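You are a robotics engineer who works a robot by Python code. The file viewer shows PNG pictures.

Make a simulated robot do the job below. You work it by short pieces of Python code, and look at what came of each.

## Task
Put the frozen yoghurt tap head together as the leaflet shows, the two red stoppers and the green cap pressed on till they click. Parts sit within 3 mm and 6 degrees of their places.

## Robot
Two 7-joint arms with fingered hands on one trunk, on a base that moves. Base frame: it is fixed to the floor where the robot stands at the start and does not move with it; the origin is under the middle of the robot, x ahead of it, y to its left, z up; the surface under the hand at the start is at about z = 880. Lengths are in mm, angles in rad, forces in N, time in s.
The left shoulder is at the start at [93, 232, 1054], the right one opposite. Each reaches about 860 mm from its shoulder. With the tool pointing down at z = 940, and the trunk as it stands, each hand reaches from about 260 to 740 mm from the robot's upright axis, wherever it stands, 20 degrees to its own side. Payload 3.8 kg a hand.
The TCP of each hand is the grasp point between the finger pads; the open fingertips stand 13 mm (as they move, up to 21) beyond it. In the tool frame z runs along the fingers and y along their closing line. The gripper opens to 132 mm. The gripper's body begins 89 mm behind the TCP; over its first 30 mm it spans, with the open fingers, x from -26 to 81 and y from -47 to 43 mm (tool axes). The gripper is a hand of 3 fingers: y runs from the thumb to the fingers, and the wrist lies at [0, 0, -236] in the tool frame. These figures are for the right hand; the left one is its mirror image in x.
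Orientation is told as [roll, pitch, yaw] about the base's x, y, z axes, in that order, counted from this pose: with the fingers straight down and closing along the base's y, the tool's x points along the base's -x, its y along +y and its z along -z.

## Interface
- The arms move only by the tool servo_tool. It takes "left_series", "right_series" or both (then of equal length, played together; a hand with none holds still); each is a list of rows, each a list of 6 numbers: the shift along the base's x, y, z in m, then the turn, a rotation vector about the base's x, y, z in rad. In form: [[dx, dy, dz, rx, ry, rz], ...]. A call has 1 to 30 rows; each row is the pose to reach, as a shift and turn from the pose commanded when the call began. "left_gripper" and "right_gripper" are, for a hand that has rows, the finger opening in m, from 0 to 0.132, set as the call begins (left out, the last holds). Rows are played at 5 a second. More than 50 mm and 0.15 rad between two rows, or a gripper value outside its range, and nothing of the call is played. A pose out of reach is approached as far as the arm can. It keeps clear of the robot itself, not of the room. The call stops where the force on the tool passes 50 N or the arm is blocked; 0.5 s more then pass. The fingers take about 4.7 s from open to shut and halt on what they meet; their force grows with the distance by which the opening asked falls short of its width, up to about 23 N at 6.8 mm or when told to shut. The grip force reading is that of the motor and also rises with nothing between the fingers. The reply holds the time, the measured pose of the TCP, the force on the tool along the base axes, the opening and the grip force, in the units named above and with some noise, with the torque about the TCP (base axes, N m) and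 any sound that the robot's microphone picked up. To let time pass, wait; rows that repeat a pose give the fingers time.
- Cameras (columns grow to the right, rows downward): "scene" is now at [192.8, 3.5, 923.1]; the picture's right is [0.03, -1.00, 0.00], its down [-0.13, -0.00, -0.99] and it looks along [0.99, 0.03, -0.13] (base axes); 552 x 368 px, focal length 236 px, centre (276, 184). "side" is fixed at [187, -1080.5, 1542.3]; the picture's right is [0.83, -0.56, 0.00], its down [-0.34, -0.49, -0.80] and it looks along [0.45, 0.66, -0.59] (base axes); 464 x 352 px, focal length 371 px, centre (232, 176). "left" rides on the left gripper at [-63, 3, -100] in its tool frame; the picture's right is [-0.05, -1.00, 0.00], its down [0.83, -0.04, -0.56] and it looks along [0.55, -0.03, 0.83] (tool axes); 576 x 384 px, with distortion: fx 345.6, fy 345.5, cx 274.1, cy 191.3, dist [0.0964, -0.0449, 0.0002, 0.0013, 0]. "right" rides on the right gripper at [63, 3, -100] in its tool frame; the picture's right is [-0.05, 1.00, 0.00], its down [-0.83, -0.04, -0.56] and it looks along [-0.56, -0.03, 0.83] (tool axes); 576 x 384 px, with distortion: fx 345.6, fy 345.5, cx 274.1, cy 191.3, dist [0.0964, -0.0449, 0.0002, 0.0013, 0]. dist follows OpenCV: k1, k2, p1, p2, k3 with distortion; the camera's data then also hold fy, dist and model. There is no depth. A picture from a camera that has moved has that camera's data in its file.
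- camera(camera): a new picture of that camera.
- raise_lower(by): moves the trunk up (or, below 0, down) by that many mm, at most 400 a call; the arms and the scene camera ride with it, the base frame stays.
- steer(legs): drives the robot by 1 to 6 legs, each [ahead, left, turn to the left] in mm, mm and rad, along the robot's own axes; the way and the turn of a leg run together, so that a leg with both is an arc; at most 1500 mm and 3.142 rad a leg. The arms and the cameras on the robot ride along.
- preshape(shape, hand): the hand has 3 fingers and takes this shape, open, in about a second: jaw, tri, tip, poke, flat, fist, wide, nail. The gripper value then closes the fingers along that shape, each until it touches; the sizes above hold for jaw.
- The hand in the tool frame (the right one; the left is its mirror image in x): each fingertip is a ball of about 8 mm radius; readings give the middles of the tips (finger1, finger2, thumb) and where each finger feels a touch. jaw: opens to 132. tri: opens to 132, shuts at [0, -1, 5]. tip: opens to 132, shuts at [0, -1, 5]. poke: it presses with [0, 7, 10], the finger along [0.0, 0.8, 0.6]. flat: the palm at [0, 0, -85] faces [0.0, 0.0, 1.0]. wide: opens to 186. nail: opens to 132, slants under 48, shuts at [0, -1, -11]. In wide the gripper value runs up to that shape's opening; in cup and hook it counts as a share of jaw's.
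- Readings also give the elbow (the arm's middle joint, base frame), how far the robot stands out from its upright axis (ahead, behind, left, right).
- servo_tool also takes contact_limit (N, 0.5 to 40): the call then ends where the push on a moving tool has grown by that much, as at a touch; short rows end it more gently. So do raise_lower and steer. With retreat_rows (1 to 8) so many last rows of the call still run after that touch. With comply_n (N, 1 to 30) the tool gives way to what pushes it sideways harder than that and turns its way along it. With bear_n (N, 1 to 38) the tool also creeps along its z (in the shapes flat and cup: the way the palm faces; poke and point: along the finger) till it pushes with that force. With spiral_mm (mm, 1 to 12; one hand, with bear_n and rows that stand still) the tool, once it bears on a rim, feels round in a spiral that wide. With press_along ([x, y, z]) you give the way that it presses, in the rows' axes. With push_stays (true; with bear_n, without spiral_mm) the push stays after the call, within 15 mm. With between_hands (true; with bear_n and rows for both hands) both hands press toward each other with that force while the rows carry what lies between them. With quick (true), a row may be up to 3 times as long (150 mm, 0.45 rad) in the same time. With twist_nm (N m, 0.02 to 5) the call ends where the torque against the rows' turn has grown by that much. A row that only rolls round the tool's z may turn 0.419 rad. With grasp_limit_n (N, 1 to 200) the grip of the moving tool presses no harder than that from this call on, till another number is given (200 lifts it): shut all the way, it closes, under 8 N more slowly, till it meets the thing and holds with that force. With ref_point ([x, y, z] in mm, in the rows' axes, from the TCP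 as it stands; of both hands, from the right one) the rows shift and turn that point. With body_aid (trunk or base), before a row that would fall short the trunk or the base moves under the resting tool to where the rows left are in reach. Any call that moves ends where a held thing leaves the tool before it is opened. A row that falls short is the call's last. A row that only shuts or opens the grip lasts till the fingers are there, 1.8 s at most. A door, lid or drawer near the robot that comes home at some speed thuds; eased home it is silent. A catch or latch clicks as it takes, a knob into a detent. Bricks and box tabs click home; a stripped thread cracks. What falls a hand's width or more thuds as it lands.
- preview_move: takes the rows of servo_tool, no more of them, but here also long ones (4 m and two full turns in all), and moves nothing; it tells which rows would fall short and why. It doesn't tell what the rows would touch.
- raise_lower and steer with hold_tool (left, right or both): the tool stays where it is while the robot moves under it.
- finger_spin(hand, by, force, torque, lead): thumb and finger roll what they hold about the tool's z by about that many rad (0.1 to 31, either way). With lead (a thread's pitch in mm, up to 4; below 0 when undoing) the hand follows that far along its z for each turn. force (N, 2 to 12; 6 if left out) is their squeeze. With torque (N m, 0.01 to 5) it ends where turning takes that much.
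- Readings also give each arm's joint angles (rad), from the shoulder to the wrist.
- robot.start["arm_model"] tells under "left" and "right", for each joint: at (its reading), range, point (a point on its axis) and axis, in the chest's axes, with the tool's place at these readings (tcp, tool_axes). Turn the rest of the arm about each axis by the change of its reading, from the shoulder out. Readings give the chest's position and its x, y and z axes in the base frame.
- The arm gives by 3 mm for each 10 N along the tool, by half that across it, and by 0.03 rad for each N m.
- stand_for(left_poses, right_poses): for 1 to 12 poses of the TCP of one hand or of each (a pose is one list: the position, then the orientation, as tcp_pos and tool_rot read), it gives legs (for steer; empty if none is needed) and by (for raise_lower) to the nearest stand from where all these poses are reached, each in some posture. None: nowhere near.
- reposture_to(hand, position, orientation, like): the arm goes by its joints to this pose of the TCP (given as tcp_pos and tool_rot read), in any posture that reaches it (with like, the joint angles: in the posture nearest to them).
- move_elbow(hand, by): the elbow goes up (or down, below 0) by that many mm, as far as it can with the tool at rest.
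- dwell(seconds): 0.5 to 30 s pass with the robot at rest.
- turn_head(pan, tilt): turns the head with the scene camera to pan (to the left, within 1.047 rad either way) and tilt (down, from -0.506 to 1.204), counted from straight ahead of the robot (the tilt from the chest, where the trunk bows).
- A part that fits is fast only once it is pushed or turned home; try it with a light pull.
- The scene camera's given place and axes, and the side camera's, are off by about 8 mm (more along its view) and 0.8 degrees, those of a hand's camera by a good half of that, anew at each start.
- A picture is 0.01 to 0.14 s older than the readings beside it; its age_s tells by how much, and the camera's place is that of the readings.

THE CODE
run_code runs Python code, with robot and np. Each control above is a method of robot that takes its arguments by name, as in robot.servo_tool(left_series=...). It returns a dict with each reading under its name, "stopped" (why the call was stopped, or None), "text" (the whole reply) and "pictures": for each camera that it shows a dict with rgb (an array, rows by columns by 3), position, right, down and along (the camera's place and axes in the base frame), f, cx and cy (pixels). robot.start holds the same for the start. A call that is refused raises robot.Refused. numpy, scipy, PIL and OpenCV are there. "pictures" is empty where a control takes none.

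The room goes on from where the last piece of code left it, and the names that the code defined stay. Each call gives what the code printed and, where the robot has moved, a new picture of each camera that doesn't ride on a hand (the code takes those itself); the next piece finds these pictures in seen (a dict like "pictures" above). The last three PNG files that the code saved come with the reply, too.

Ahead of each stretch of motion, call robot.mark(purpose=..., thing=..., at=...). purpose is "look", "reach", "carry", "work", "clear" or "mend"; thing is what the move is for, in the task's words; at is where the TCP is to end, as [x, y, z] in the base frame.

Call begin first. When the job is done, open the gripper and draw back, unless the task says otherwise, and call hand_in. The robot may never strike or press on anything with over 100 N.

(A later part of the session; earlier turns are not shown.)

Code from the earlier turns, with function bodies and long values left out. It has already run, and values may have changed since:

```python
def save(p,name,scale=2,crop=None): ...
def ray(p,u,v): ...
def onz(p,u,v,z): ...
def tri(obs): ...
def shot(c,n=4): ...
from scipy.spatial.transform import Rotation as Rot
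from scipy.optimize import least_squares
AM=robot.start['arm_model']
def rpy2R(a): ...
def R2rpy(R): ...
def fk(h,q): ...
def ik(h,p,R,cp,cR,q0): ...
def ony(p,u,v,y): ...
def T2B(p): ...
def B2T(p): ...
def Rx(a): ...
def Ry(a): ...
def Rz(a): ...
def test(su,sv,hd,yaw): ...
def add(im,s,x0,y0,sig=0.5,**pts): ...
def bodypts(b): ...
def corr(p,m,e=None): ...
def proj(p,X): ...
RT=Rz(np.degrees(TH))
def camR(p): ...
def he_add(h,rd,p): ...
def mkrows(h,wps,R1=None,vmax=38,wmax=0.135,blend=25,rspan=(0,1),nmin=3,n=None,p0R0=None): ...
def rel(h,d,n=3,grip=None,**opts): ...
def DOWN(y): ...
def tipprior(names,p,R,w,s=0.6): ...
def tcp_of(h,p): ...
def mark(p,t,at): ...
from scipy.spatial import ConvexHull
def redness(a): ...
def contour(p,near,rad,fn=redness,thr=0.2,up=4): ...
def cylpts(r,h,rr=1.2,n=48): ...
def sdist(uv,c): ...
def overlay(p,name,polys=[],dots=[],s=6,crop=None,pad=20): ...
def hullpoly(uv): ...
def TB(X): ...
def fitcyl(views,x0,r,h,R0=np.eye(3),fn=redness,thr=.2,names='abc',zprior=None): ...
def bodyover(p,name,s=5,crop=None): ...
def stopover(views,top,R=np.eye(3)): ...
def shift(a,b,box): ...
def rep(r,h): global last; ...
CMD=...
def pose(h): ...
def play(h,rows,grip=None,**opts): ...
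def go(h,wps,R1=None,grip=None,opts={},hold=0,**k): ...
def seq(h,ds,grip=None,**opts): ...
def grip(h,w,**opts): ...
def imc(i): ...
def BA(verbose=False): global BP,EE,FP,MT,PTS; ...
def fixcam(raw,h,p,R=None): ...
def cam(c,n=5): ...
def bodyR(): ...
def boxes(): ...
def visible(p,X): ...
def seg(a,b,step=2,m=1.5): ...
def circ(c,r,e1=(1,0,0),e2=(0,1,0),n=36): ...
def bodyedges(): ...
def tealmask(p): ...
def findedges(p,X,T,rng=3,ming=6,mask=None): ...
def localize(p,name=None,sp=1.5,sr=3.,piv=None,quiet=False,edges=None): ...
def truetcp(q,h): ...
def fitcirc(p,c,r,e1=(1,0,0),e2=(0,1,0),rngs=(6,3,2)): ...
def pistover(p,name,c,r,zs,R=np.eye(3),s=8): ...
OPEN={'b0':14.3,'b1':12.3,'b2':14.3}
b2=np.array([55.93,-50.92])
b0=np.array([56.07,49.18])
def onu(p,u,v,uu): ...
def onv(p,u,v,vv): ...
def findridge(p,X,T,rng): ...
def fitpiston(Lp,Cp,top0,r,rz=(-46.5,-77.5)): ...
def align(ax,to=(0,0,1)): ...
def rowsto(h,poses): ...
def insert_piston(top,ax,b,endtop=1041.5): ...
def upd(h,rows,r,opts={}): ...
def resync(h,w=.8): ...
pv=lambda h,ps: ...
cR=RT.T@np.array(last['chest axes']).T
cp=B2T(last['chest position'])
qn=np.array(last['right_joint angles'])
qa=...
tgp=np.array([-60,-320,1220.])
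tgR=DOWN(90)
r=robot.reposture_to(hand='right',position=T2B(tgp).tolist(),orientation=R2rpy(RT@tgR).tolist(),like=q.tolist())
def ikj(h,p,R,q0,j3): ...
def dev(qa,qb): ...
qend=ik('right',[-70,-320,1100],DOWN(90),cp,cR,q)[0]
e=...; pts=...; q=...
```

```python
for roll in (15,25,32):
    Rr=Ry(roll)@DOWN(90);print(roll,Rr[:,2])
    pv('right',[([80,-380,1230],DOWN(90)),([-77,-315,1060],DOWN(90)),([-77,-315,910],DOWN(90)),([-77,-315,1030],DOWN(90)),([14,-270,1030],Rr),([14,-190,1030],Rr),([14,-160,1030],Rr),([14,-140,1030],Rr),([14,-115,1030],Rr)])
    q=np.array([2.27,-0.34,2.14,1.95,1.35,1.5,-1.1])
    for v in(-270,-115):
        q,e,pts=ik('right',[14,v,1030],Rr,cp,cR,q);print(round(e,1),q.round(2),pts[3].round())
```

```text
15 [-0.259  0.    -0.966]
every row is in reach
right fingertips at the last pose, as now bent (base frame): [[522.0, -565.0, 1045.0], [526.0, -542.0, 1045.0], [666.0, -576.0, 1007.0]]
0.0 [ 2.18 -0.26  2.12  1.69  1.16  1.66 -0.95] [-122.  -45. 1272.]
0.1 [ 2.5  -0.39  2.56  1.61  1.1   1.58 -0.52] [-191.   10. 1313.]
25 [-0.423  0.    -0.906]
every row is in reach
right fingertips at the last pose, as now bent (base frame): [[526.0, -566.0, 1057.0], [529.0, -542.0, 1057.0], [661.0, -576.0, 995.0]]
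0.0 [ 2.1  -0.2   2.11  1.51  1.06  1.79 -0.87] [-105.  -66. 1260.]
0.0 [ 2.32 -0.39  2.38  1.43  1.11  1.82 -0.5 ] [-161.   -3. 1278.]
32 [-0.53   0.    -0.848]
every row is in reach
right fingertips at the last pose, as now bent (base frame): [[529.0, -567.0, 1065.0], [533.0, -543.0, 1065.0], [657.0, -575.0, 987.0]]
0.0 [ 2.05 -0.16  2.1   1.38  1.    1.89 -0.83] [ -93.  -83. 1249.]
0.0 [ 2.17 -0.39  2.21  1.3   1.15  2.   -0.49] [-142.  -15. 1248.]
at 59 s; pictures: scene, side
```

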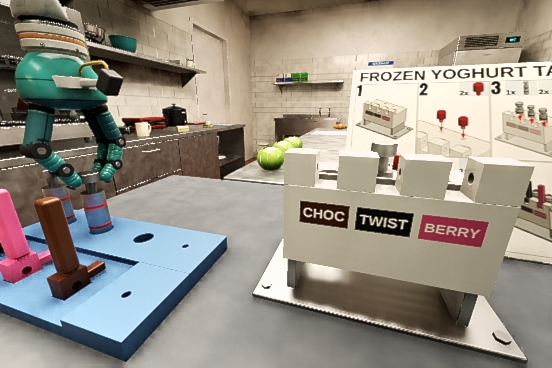

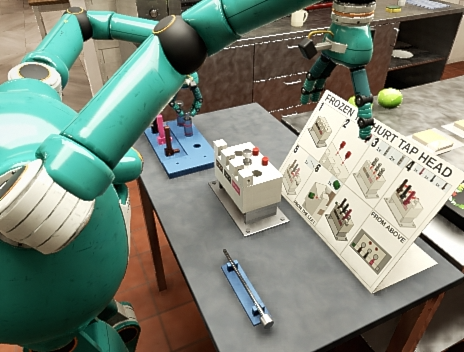

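```python
def both(rl,rr_,gl=None,gr=None,**opts):
    n=max(len(rl),len(rr_));rl=rl+[rl[-1]]*(n-len(rl));rr_=rr_+[rr_[-1]]*(n-len(rr_))
    a=dict(left_series=rl,right_series=rr_,**opts)
    if gl is not None:a['left_gripper']=gl/1000
    if gr is not None:a['right_gripper']=gr/1000
    r=robot.servo_tool(**a);upd('left',rl,r,opts);upd('right',rr_,r,opts);rep(r,'left');rep(r,'right');return r
rl=mkrows('left',[[25.9,379.3,1168],[b2[0]-0.3,b2[1],1168],[b2[0]-0.3,b2[1],1146]],blend=[110,22])
rr_=mkrows('right',[[80,-365,1220]],DOWN(90))
print(len(rl),len(rr_),robot.preview_move(right_series=rr_)['text'])
mark("carry","piston with red rings",[b2[0]-0.5,b2[1],1041])
both(rl,rr_,gr=34)
Lc=localize(cam('left'));Cc=localize(cam('scene'));Re=cam('right')
top,ax=fitpiston(Lc,Cc,[56,-51.3,1149],14);save(Re,'c.png',2.4)
```

```text
21 16 every row is in reach
right fingertips at the last pose, as now bent (base frame): [[546.0, -823.0, 1215.0], [550.0, -799.0, 1215.0], [695.0, -834.0, 1216.0]]
t 63.8 left T [  54.81  -52.13 1146.1 ] rpy [  0.06   0.17 -90.24] F [-0.7  0.1 -1.7] M [ 0.02  0.01 -0.02] w 19.7 gf 15.2 stop None
   tips [[-12.0, 17.0, 5.0], [12.1, 17.6, 4.6], [0.1, -18.6, 4.4]] q [2.093, 0.463, -1.33, 1.173, 1.948, -1.716, 1.178]
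    ['left_touch: [[-8.9, 12.1, 5.8], [8.1, 12.3, 5.0], [-0.2, -13.8, 4.2]]']
t 63.8 right T [  79.05 -365.57 1220.  ] rpy [ 0.06  0.   89.95] F [0.7 0.2 0.3] M [-0.01 -0.    0.  ] w 34.0 gf 0.0 stop None
   tips [[12.4, 25.0, 5.0], [-11.8, 25.1, 5.7], [0.8, -25.8, 4.1]] q [2.464, 0.232, 2.157, 1.244, 0.885, 1.67, -0.836]
    ['left_touch: [[-8.9, 12.1, 5.8], [8.1, 12.3, 5.0], [-0.2, -13.8, 4.2]]']
loc n 307 med 0.22 dpos [-0.1  -0.3  -1.38] drot mrad [ 0.7 -0.6 -2.4]
loc n 645 med 0.25 dpos [ 0.55  0.42 -0.24] drot mrad [-0.8 -1.  -0.9]
top [  57.116  -50.673 1148.3  ] tilt [-0.251  0.697] foot [  55.85   -51.129 1044.309] res 0.3687369981092195 280
at 64 s; pictures: scene, side, a.png, b.png, c.png
```

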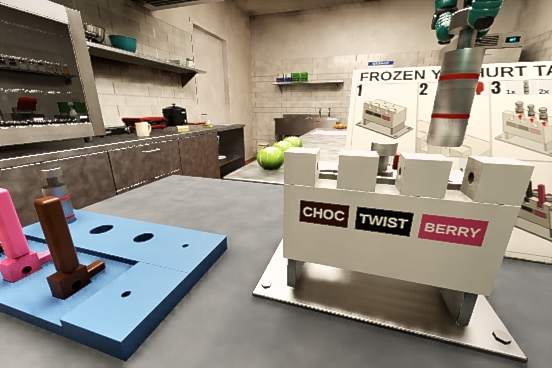

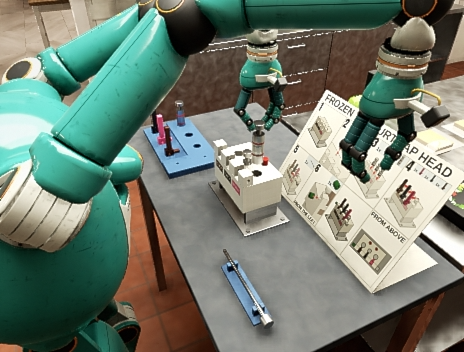

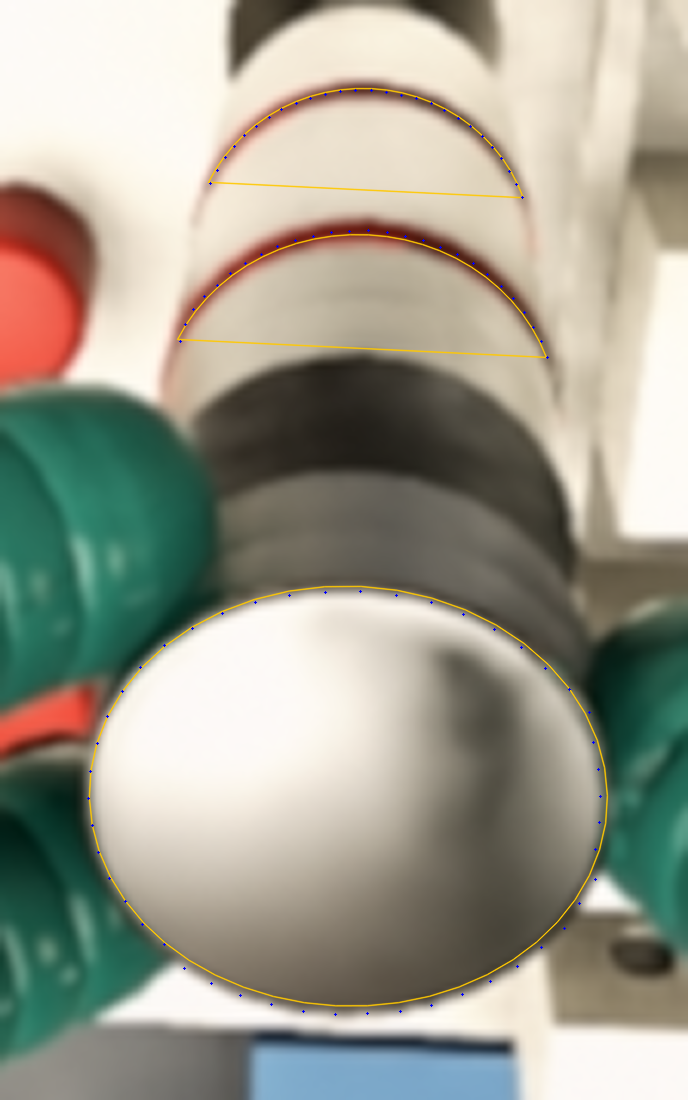

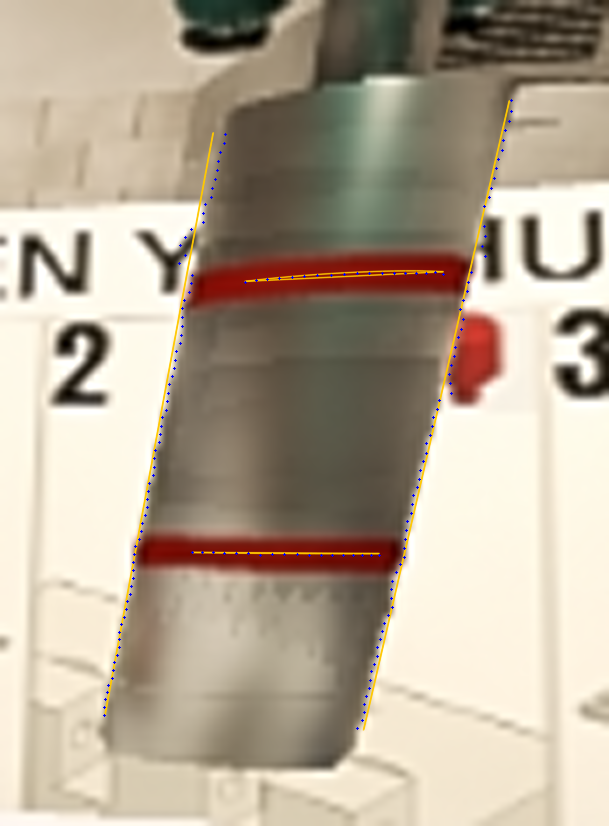

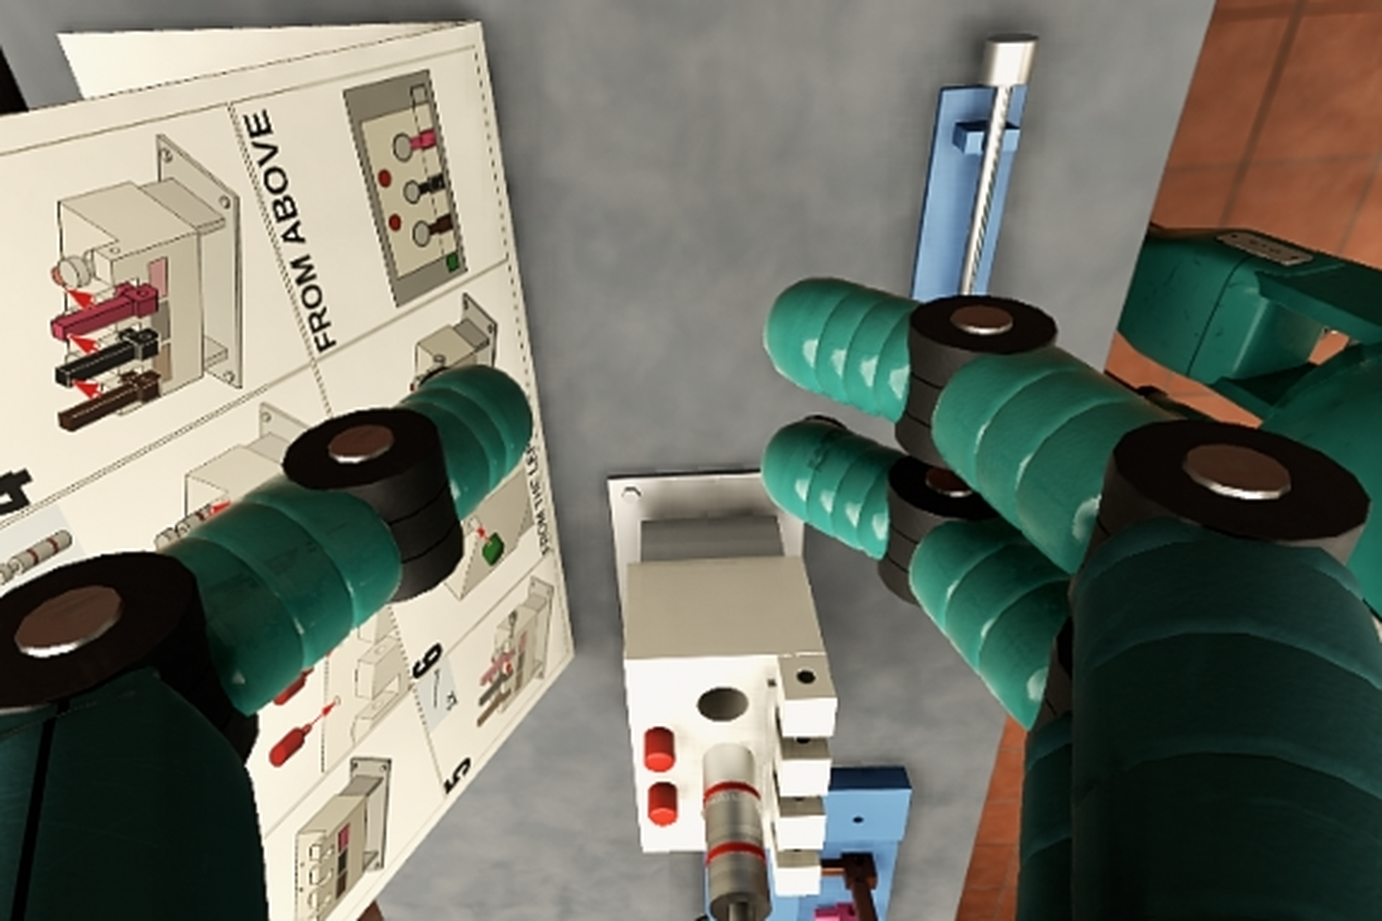

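```python
rr,off=insert_piston(top+[0,-.2,0],ax,b2,endtop=1042)
```

```text
t 65.3 left T [  54.04  -51.14 1116.  ] rpy [  0.86   0.34 -90.18] F [ 0.   0.  -2.3] M [-0.02  0.01  0.04] w 19.7 gf 15.5 stop None
   tips [[-12.0, 17.0, 5.0], [12.1, 17.6, 4.6], [0.1, -18.6, 4.4]] q [2.049, 0.473, -1.344, 1.255, 1.906, -1.66, 1.223]
    ['left_touch: [[-8.5, 11.9, 5.3], [7.9, 11.7, 4.7], [0.0, -13.8, 4.1]]']
   cmd [  54.47  -50.96 1115.68]
t 69.4 left T [  54.98  -50.69 1041.2 ] rpy [  0.86   0.34 -90.18] F [ 0.8  0.8 -0.1] M [-0.    0.03 -0.01] w 19.6 gf 14.8 stop None
   tips [[-12.0, 17.0, 5.0], [12.1, 17.6, 4.6], [0.1, -18.6, 4.4]] q [1.936, 0.463, -1.405, 1.347, 1.826, -1.536, 1.271]
    ['left_touch: [[-8.3, 11.9, 6.0], [8.6, 12.4, 4.3], [1.2, -12.8, 3.1]]']
   cmd [  54.47  -50.96 1039.68]
at 69 s; pictures: scene, side
```

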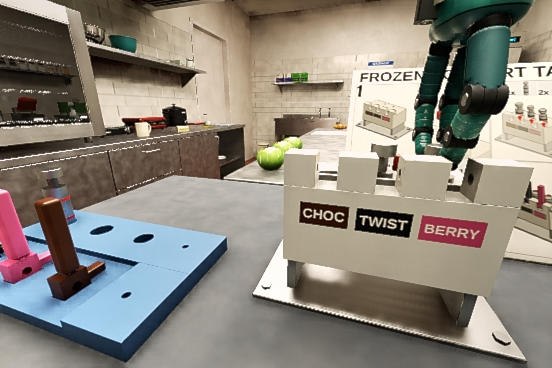

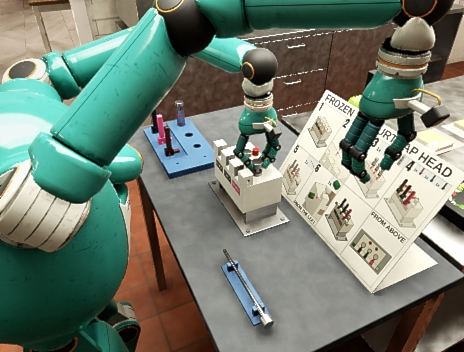

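```python
OPEN.pop('b2')
mark("clear","piston with red rings",[54.5,-51,1075])
grip('left',28);resync('left')
tg=[26.7-0.9,459.3,987.8]
mark("reach","piston with red rings",tg)
c=CMD['left'][0]
go('left',[[c[0],c[1],1090],[tg[0],tg[1],1055],tg],DOWN(-90),grip=39,blend=[26,50],rspan=(.1,.7),vmax=44)
La=cam('left');Ca=cam('scene')
pistover(La,'a.png',np.array([26.7,459.3,990.3]),14,[(0,14),(-11,14),(-26,14),(-88.4,14.6)])
save(La,'b.png',2.4);save(Ca,'c.png',6,(310,110,540,230))
```

```text
t 70.5 left T [  54.12  -51.64 1041.6 ] rpy [  0.86   0.34 -90.18] F [-0.1 -0.5  0.3] M [0.01 0.02 0.  ] w 26.5 gf 0.1 stop None
   tips [[-11.9, 22.0, 4.6], [12.2, 21.2, 4.8], [0.1, -22.9, 3.5]] q [1.936, 0.463, -1.405, 1.347, 1.826, -1.536, 1.271]
    ['left_mean force: [0.05, 0.16, 0.75]', 'right_mean force: [0.09, 0.08, -0.11]']
   cmd [  54.47  -50.96 1039.68]
loc n 336 med 0.29 dpos [-0.24 -0.37  0.56] drot mrad [ 2.2 -4.6 -1.8]
true [  54.782  -51.122 1040.37 ] [  0.96    0.375 -90.102]
t 74.7 left T [ 25.47 459.83 987.5 ] rpy [  0.4    0.29 -90.07] F [0.  0.5 0.3] M [-0.01 -0.01 -0.03] w 38.3 gf 0.1 stop None
   tips [[-11.6, 28.1, 4.4], [11.7, 27.4, 6.0], [-0.5, -27.7, 3.4]] q [1.52, 1.637, -1.447, 1.681, 1.794, -1.401, 0.346]
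   cmd [ 25.8 459.3 987.8]
at 75 s; pictures: scene, side, a.png, b.png, c.png
```

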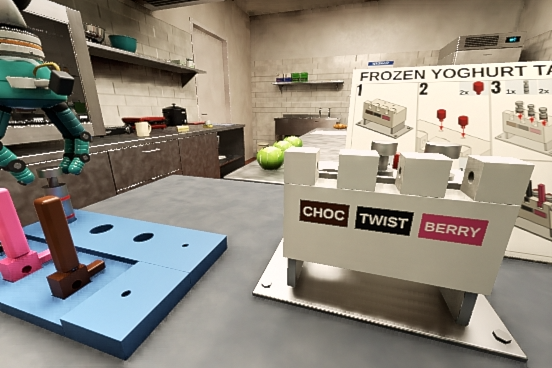

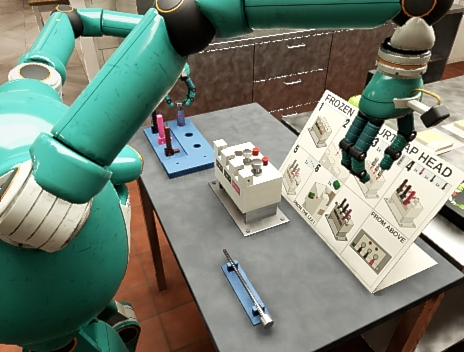

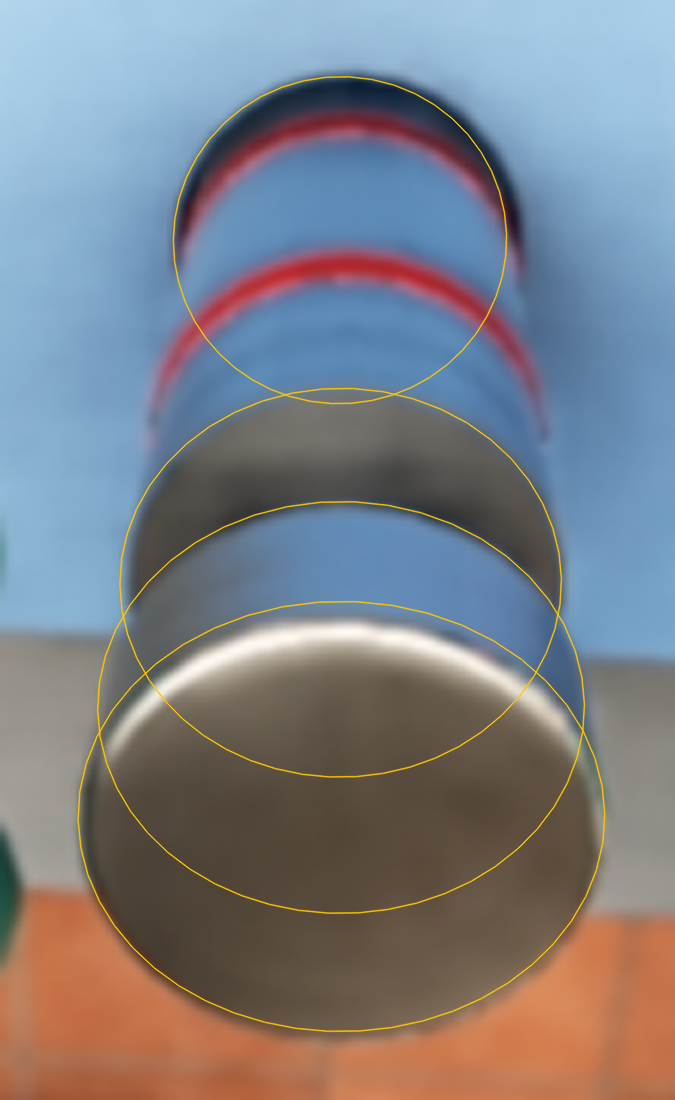

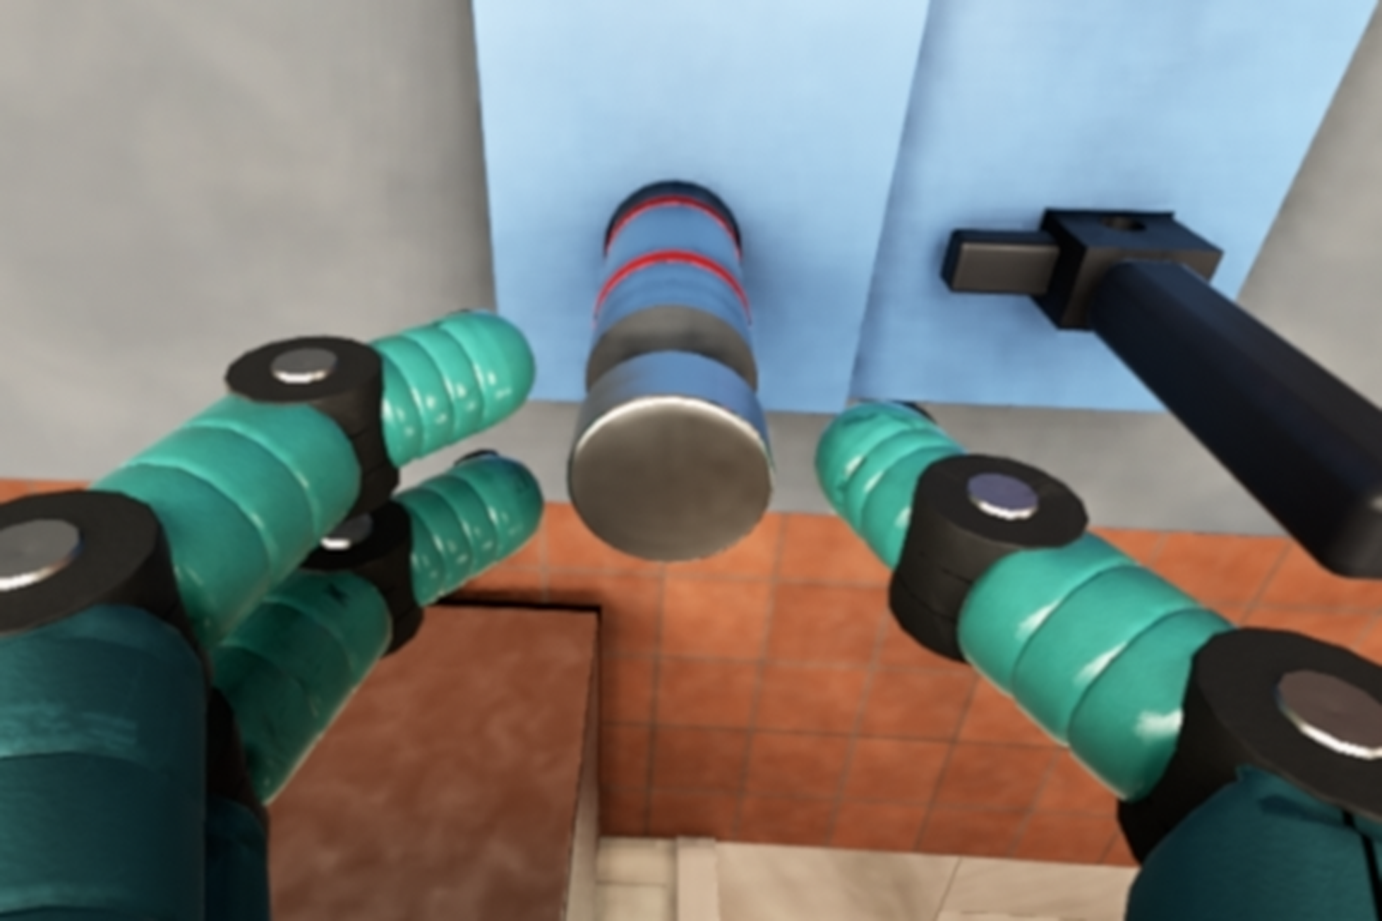

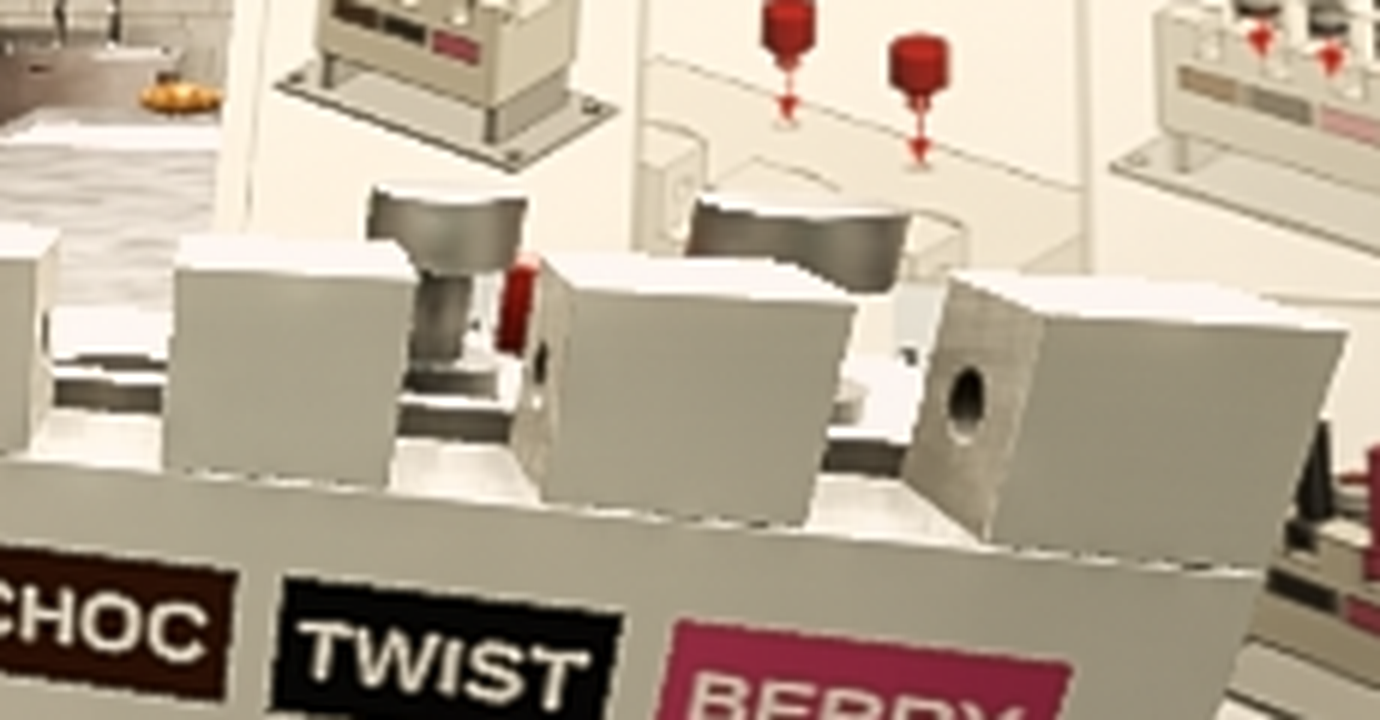

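```python
LBK=La
grip('left',0,grasp_limit_n=15)
mark("carry","piston with red rings",[b0[0]-1,b0[1],1041])
go('left',[[25.8,459.3,1166],[b0[0]-1.2,b0[1],1166],[b0[0]-1.2,b0[1],1146]],Ry(-.7)@DOWN(-90),blend=[110,22],rspan=(.2,.9),vmax=42)
Lc=localize(cam('left'));Cc=localize(cam('scene'))
top,ax=fitpiston(Lc,Cc,[56,49,1148.5],14)
```

```text
t 76.1 left T [ 25.47 459.83 987.5 ] rpy [  0.4    0.29 -90.07] F [-0.5  0.3 -0.8] M [-0.    0.02  0.02] w 18.7 gf 10.3 stop None
   tips [[-12.4, 17.2, 4.2], [12.6, 17.2, 6.2], [0.1, -18.8, 3.9]] q [1.52, 1.637, -1.447, 1.681, 1.794, -1.403, 0.346]
    ['left_mean force: [0.06, 0.03, -0.03]', 'left_touch: [[-7.7, 11.9, 5.1], [8.2, 12.6, 5.8], [0.6, -13.0, 4.1]]', 'right_mean force: [-0.22, 0.05, -0.04]']
   cmd [ 25.8 459.3 987.8]
t 80.0 left T [  53.73   48.07 1145.2 ] rpy [  0.92   0.06 -90.13] F [-0.  -0.4 -2.4] M [-0.03 -0.    0.01] w 18.7 gf 15.1 stop None
   tips [[-12.0, 16.2, 5.0], [12.6, 17.2, 6.2], [0.1, -18.8, 3.9]] q [2.025, 0.761, -1.326, 1.468, 1.948, -1.698, 1.162]
    ['left_touch: [[-8.7, 12.5, 5.0], [8.2, 12.2, 5.2], [1.1, -12.5, 3.5]]']
   cmd [  54.87   49.18 1146.  ]
loc n 197 med 0.21 dpos [-0.45 -0.02  0.21] drot mrad [-1.2 -2.  -1.4]
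loc n 640 med 0.26 dpos [ 0.66  0.56 -0.04] drot mrad [-1.3 -0.7 -1.1]
top [  55.845   50.125 1149.438] tilt [-2.277  0.409] foot [  55.102   45.993 1045.523] res 0.32926504508635795 276
at 80 s; pictures: scene, side, a.png, b.png
```

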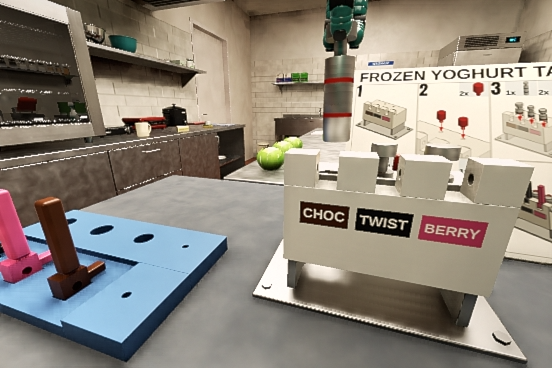

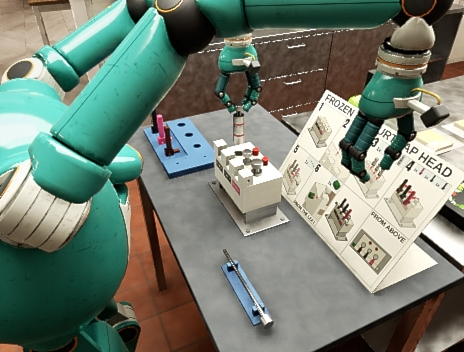

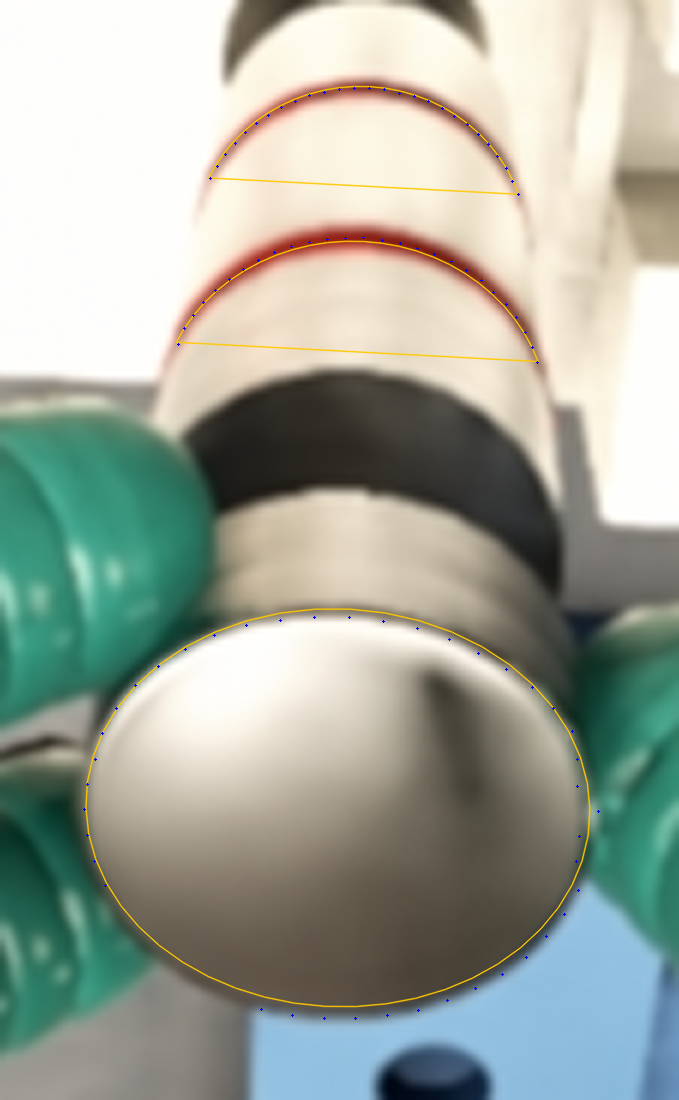

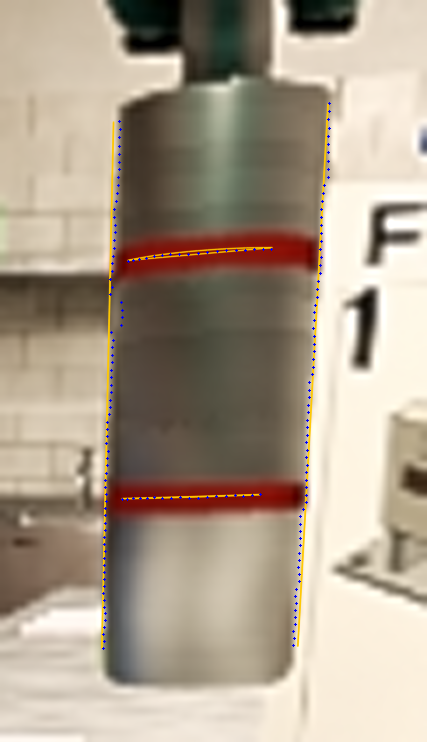

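```python
ax=(Rx(-2.15)@Ry(.41))[:,2]
rr,off=insert_piston(top+[0,-.25,0],ax,b0,endtop=1042.3)
# lever model on stored pictures (origin: pivot hole centre)
def box(lo,hi): return np.array([[x,y,z] for x in(lo[0],hi[0]) for y in(lo[1],hi[1]) for z in(lo[2],hi[2])],float)
def rbox(lo,hi,r):
    d=np.array([[np.cos(a)*np.cos(b),np.sin(a)*np.cos(b),np.sin(b)] for a in np.linspace(0,2*np.pi,16,endpoint=False) for b in np.linspace(-np.pi/2,np.pi/2,9)])
    return (box(np.array(lo)+r,np.array(hi)-r)[:,None]+r*d).reshape(-1,3)
LV=dict(hw=9,hu0=-7,hu1=11,hv=8,top=93)
def levover(p,name,c,R=np.eye(3),s=8,bot=-15):
    f=lambda X:proj(p,TB(X@R.T+c));w=LV['hw']
    hb=box((-13,-w,bot),(13,w,14.5))
    return overlay(p,name,[hullpoly(f(hb)),f(hb[[1,3,7,5]]),hullpoly(f(rbox((12,-6,-4.5),(33.8,6,4.5),1))),hullpoly(f(rbox((LV['hu0'],-LV['hv'],14.5),(LV['hu1'],LV['hv'],LV['top']),3))),f(circ(np.array([0,-w,0]),4.5,(1,0,0),(0,0,1))[0])],s=s,pad=10)
c=np.array([-68.6,299.3,902.1])
levover(imc('C2'),'a.png',c,Rz(1),bot=-7);levover(imc('R0'),'b.png',c,Rz(1),s=10,bot=-7);levover(LBK,'c.png',c+[0,160,0],s=6,bot=-7)
```

```text
t 81.3 left T [  54.7    47.72 1114.4 ] rpy [  1.03   2.35 -90.07] F [-0.  -0.6 -2.1] M [ 0.04  0.03 -0.03] w 18.7 gf 14.7 stop None
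   tips [[-12.0, 16.2, 5.0], [12.6, 17.2, 6.2], [0.1, -18.8, 3.9]] q [1.988, 0.74, -1.354, 1.503, 1.901, -1.672, 1.19]
    ['left_touch: [[-8.3, 12.1, 5.7], [9.5, 12.2, 5.6], [1.5, -12.6, 4.0]]']
   cmd [  55.12   48.61 1114.53]
t 85.4 left T [  53.39   48.93 1040.4 ] rpy [  1.09   2.35 -90.13] F [-1.  -0.6  3.7] M [0.01 0.03 0.  ] w 18.8 gf 15.5 stop None
   tips [[-12.0, 16.2, 5.0], [12.6, 17.2, 6.2], [0.1, -18.8, 3.9]] q [1.885, 0.733, -1.414, 1.59, 1.81, -1.546, 1.236]
    ['left_touch: [[-8.6, 12.3, 5.0], [9.1, 11.9, 5.4], [1.2, -13.9, 4.3]]']
   cmd [  55.12   48.61 1038.83]
at 85 s; pictures: scene, side, a.png, b.png, c.png
```

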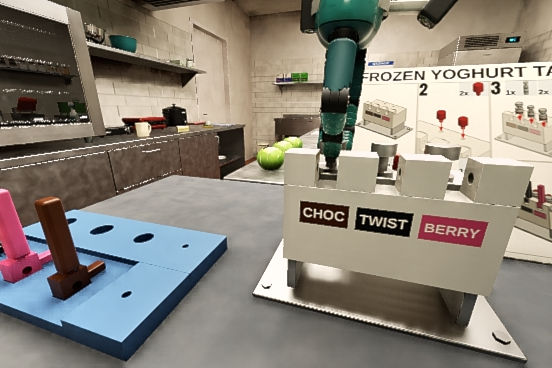

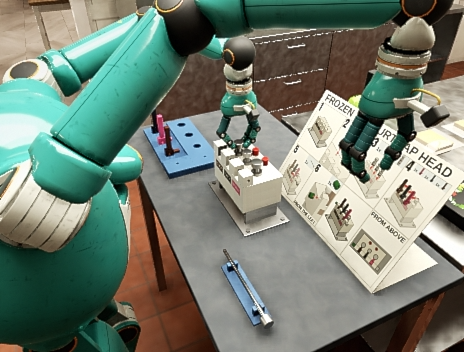

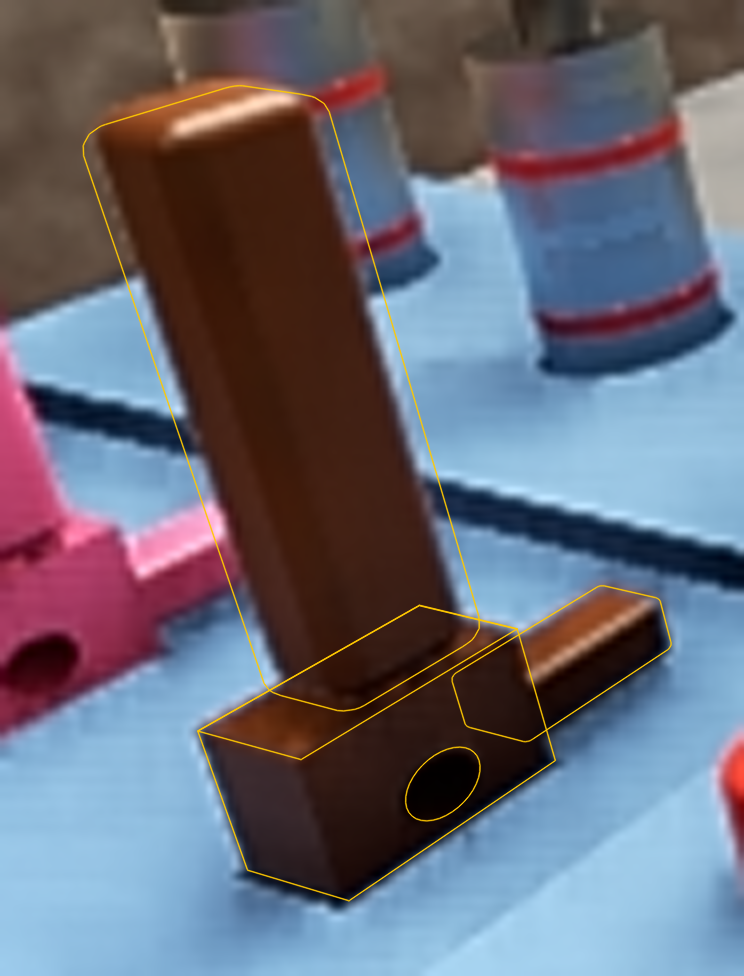

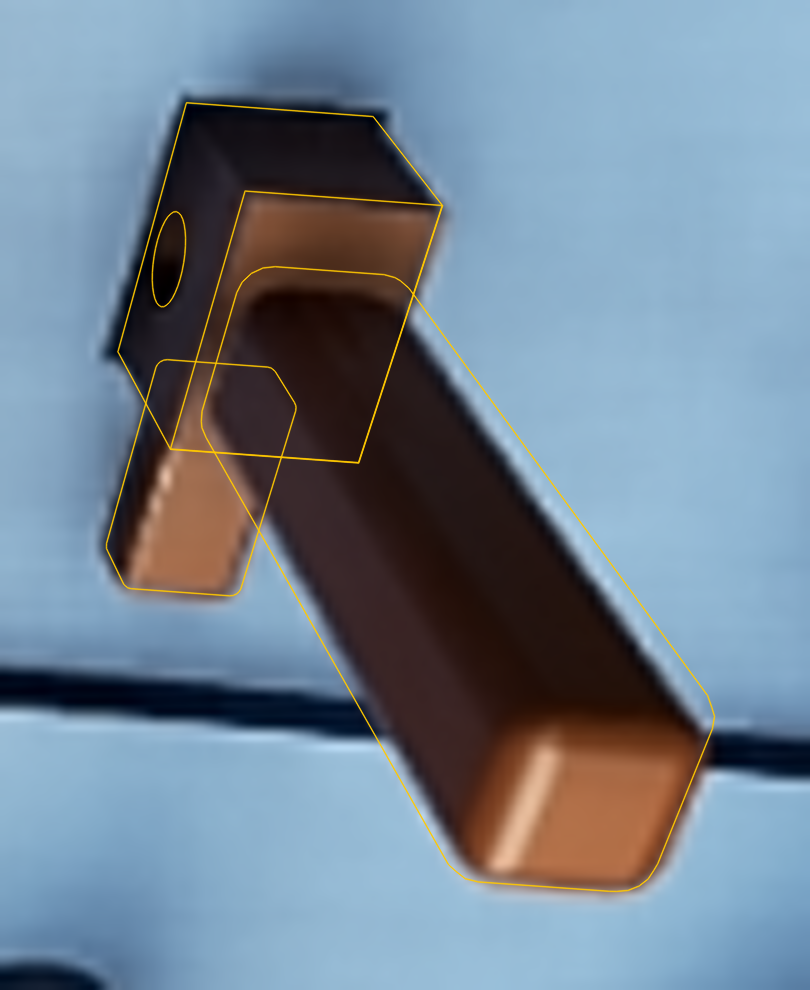

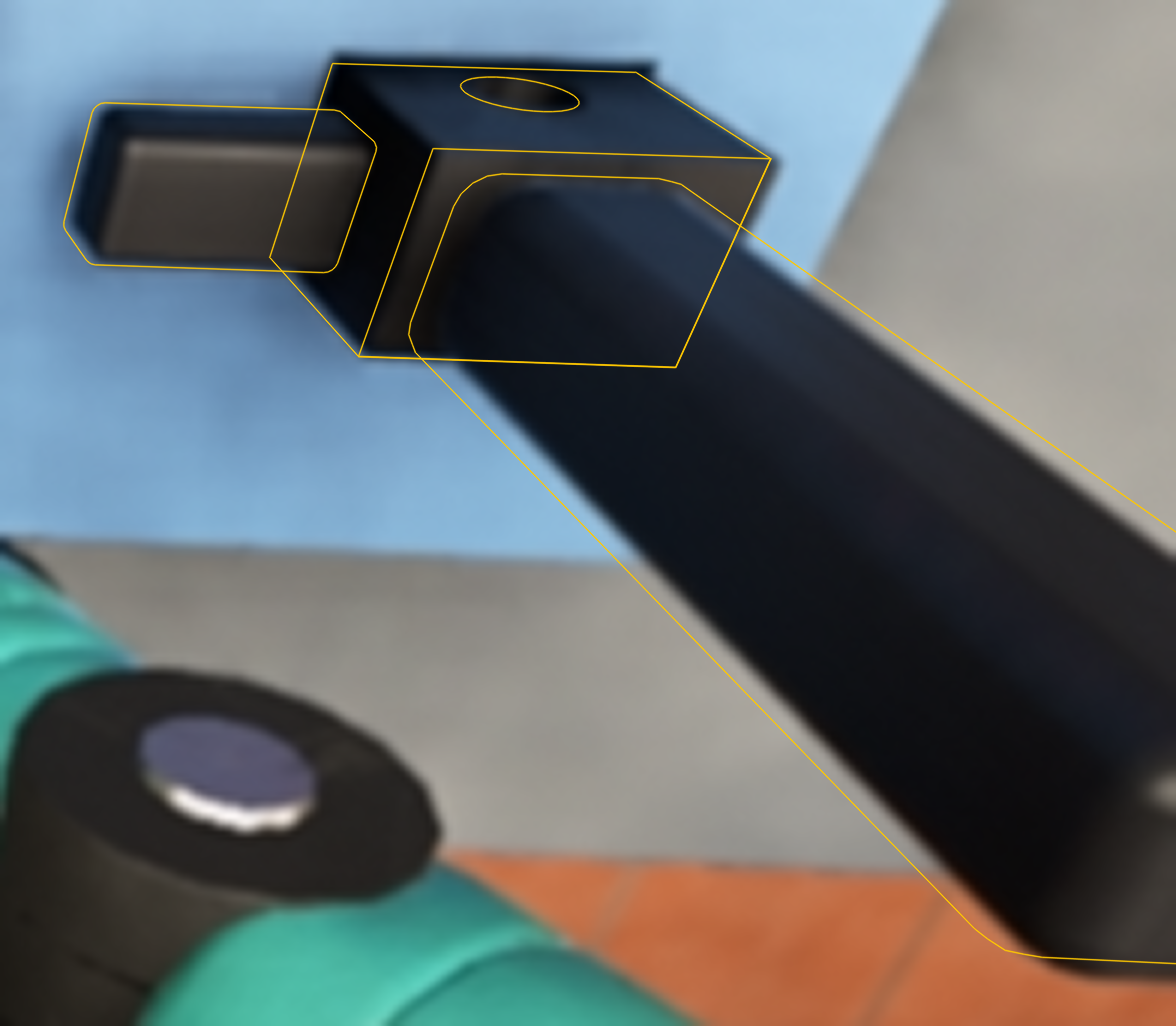

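```python
OPEN.clear()
mark("clear","piston with red rings",[55,48.6,1075])
grip('left',28);resync('left')
LV=dict(hw=9.,hu0=-6.,hu1=10.,hv=7.,top=94.5,tl=33.3,tw=5.7,th=4.3,ht=14.7,bot=-15.)
def levparts(L):
    return [box((-13,-L['hw'],L['bot']),(13,L['hw'],L['ht'])),rbox((11,-L['tw'],-L['th']),(L['tl'],L['tw'],L['th']),1),rbox((L['hu0'],-L['hv'],L['ht']-2),(L['hu1'],L['hv'],L['top']),3)]
def levR(x): return Rz(x[5])@Rx(x[3])@Ry(x[4])
def fitlever(views,x0,zmin=None,shape=[],names='abc',prior=(.3,.3,.3,.3,.3,.3),rngs=(6,3.5,2,1.5),s_=8):
    x=np.r_[x0,[LV[k] for k in shape]].astype(float);x00=x.copy()
    def parts(x):
        L={**LV,**dict(zip(shape,x[6:]))};R=levR(x)
        return [TB(P@R.T+x[:3]) for P in levparts(L)+[circ(np.array([0,-L['hw'],0]),4.4,(1,0,0),(0,0,1),20)[0],circ(np.array([0,L['hw'],0]),4.4,(1,0,0),(0,0,1),20)[0]]]
    masks=[tealmask(p) for p in views]
    for rng in rngs:
        PP=parts(x);offs=np.r_[0,np.cumsum([len(P) for P in PP])];A=np.concatenate(PP);M=[]
        for p,mask in zip(views,masks):
            uvs=[proj(p,P) for P in PP];I=[]
            for k in range(3):
                vs=ConvexHull(uvs[k]).vertices
                for a,b in zip(vs,np.roll(vs,-1)):
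                    n=int(np.linalg.norm(uvs[k][a]-uvs[k][b])/1.2)
                    if n<3 and k!=2: continue
                    ts=np.linspace(0,1,n+1)[1:-1] if n>=3 else [.5]
                    for t in ts:
                        q=proj(p,PP[k][a]*(1-t)+PP[k][b]*t)
                        if all(sdist(uvs[j],q)[0]>1.5 for j in range(3) if j!=k): I.append((a+offs[k],b+offs[k],t))
            cl=(B2T(p['position'])-x[:3])@levR(x)
            if abs(cl[1])-9>.22*np.linalg.norm(cl):
                k=3 if cl[1]<0 else 4;I+=[(offs[k]+i,offs[k]+(i+1)%20,.5) for i in range(20)]
            I=np.array(I);a,b,t=I[:,0].astype(int),I[:,1].astype(int),I[:,2:]
            X=A[a]*(1-t)+A[b]*t;T=A[b]-A[a];T/=np.linalg.norm(T,axis=1)[:,None]
            c,n,ok=findedges(p,X,T,rng,ming=3,mask=mask);ok&=visible(p,X)
            if zmin: ok&=X[:,2]>zmin
            M.append((p,a[ok],b[ok],t[ok],c[ok],n[ok]))
        def f(x):
            A=np.concatenate(parts(x))
            return np.concatenate([((proj(p,A[a]*(1-t)+A[b]*t)-c)*n).sum(1) for p,a,b,t,c,n in M]+[(x[:6]-x00[:6])*prior])
        s=least_squares(f,x,loss='soft_l1' if rng>4 else 'cauchy',f_scale=rng/4);x=s.x
    PP=parts(x)
    for (p,a,b,t,c,n),nm in zip(M,names): overlay(p,nm+'.png',[hullpoly(proj(p,P)) for P in PP[:4]]+[proj(p,PP[0][[1,3,7,5]])],[c],s=s_,pad=14)
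    print('lever',x[:6].round(2),dict(zip(shape,x[6:].round(2))),'n',[len(m[1]) for m in M],'med',np.median(np.abs(s.fun)).round(2));return x
xb=fitlever([imc('C2'),imc('R0'),imc('R1'),imc('L7'),imc('L2')],[-68.6,299.3,902.1,0,0,1],zmin=898,shape=['hw','hu0','hu1','hv','top','tl','tw','th','ht'],rngs=(3,2,1.5),names='a')
LV.update(zip(['hw','hu0','hu1','hv','top','tl','tw','th','ht'],xb[6:]))
xp=fitlever([imc('C2'),imc('R1'),imc('L3'),imc('L2')],[-68.6,379.5,902.1,0,0,0],zmin=898,rngs=(3,2,1.5),names='b')
xk=fitlever([LBK,imc('R1'),imc('C1')],[-68.6,459.5,902.1,0,0,0],zmin=898,rngs=(3,2,1.5),names='c')
```

```text
t 87.0 left T [  53.29   48.91 1040.6 ] rpy [  1.03   2.41 -90.01] F [0.  0.  0.2] M [-0.02 -0.01  0.02] w 29.0 gf 0.2 stop None
   tips [[-12.3, 21.2, 5.1], [12.5, 21.8, 5.3], [-0.3, -22.0, 4.0]] q [1.887, 0.733, -1.414, 1.592, 1.812, -1.548, 1.236]
    ['left_mean force: [-0.09, 0.2, 0.06]', 'right_mean force: [0.13, -0.27, -0.03]']
   cmd [  55.12   48.61 1038.83]
loc n 111 med 0.15 dpos [-0.18  0.31  1.89] drot mrad [-1.2 -2.3  0.9]
true [  55.089   48.808 1040.635] [  1.241   2.079 -89.935]
lever [-68.8  299.21 902.2   -0.06   0.33   0.27] {'hw': np.float64(8.91), 'hu0': np.float64(-6.03), 'hu1': np.float64(9.33), 'hv': np.float64(7.23), 'top': np.float64(94.96), 'tl': np.float64(33.55), 'tw': np.float64(5.84), 'th': np.float64(4.92), 'ht': np.float64(14.71)} n [191, 146, 80, 231, 86] med 0.19
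lever [-68.32 379.54 902.32   0.05   0.33   0.25] {} n [95, 104, 125, 93] med 0.23
lever [-68.6  458.84 903.6    0.23   1.28   0.38] {} n [329, 44, 73] med 0.26
at 87 s; pictures: scene, side, a.png, b.png, c.png
```

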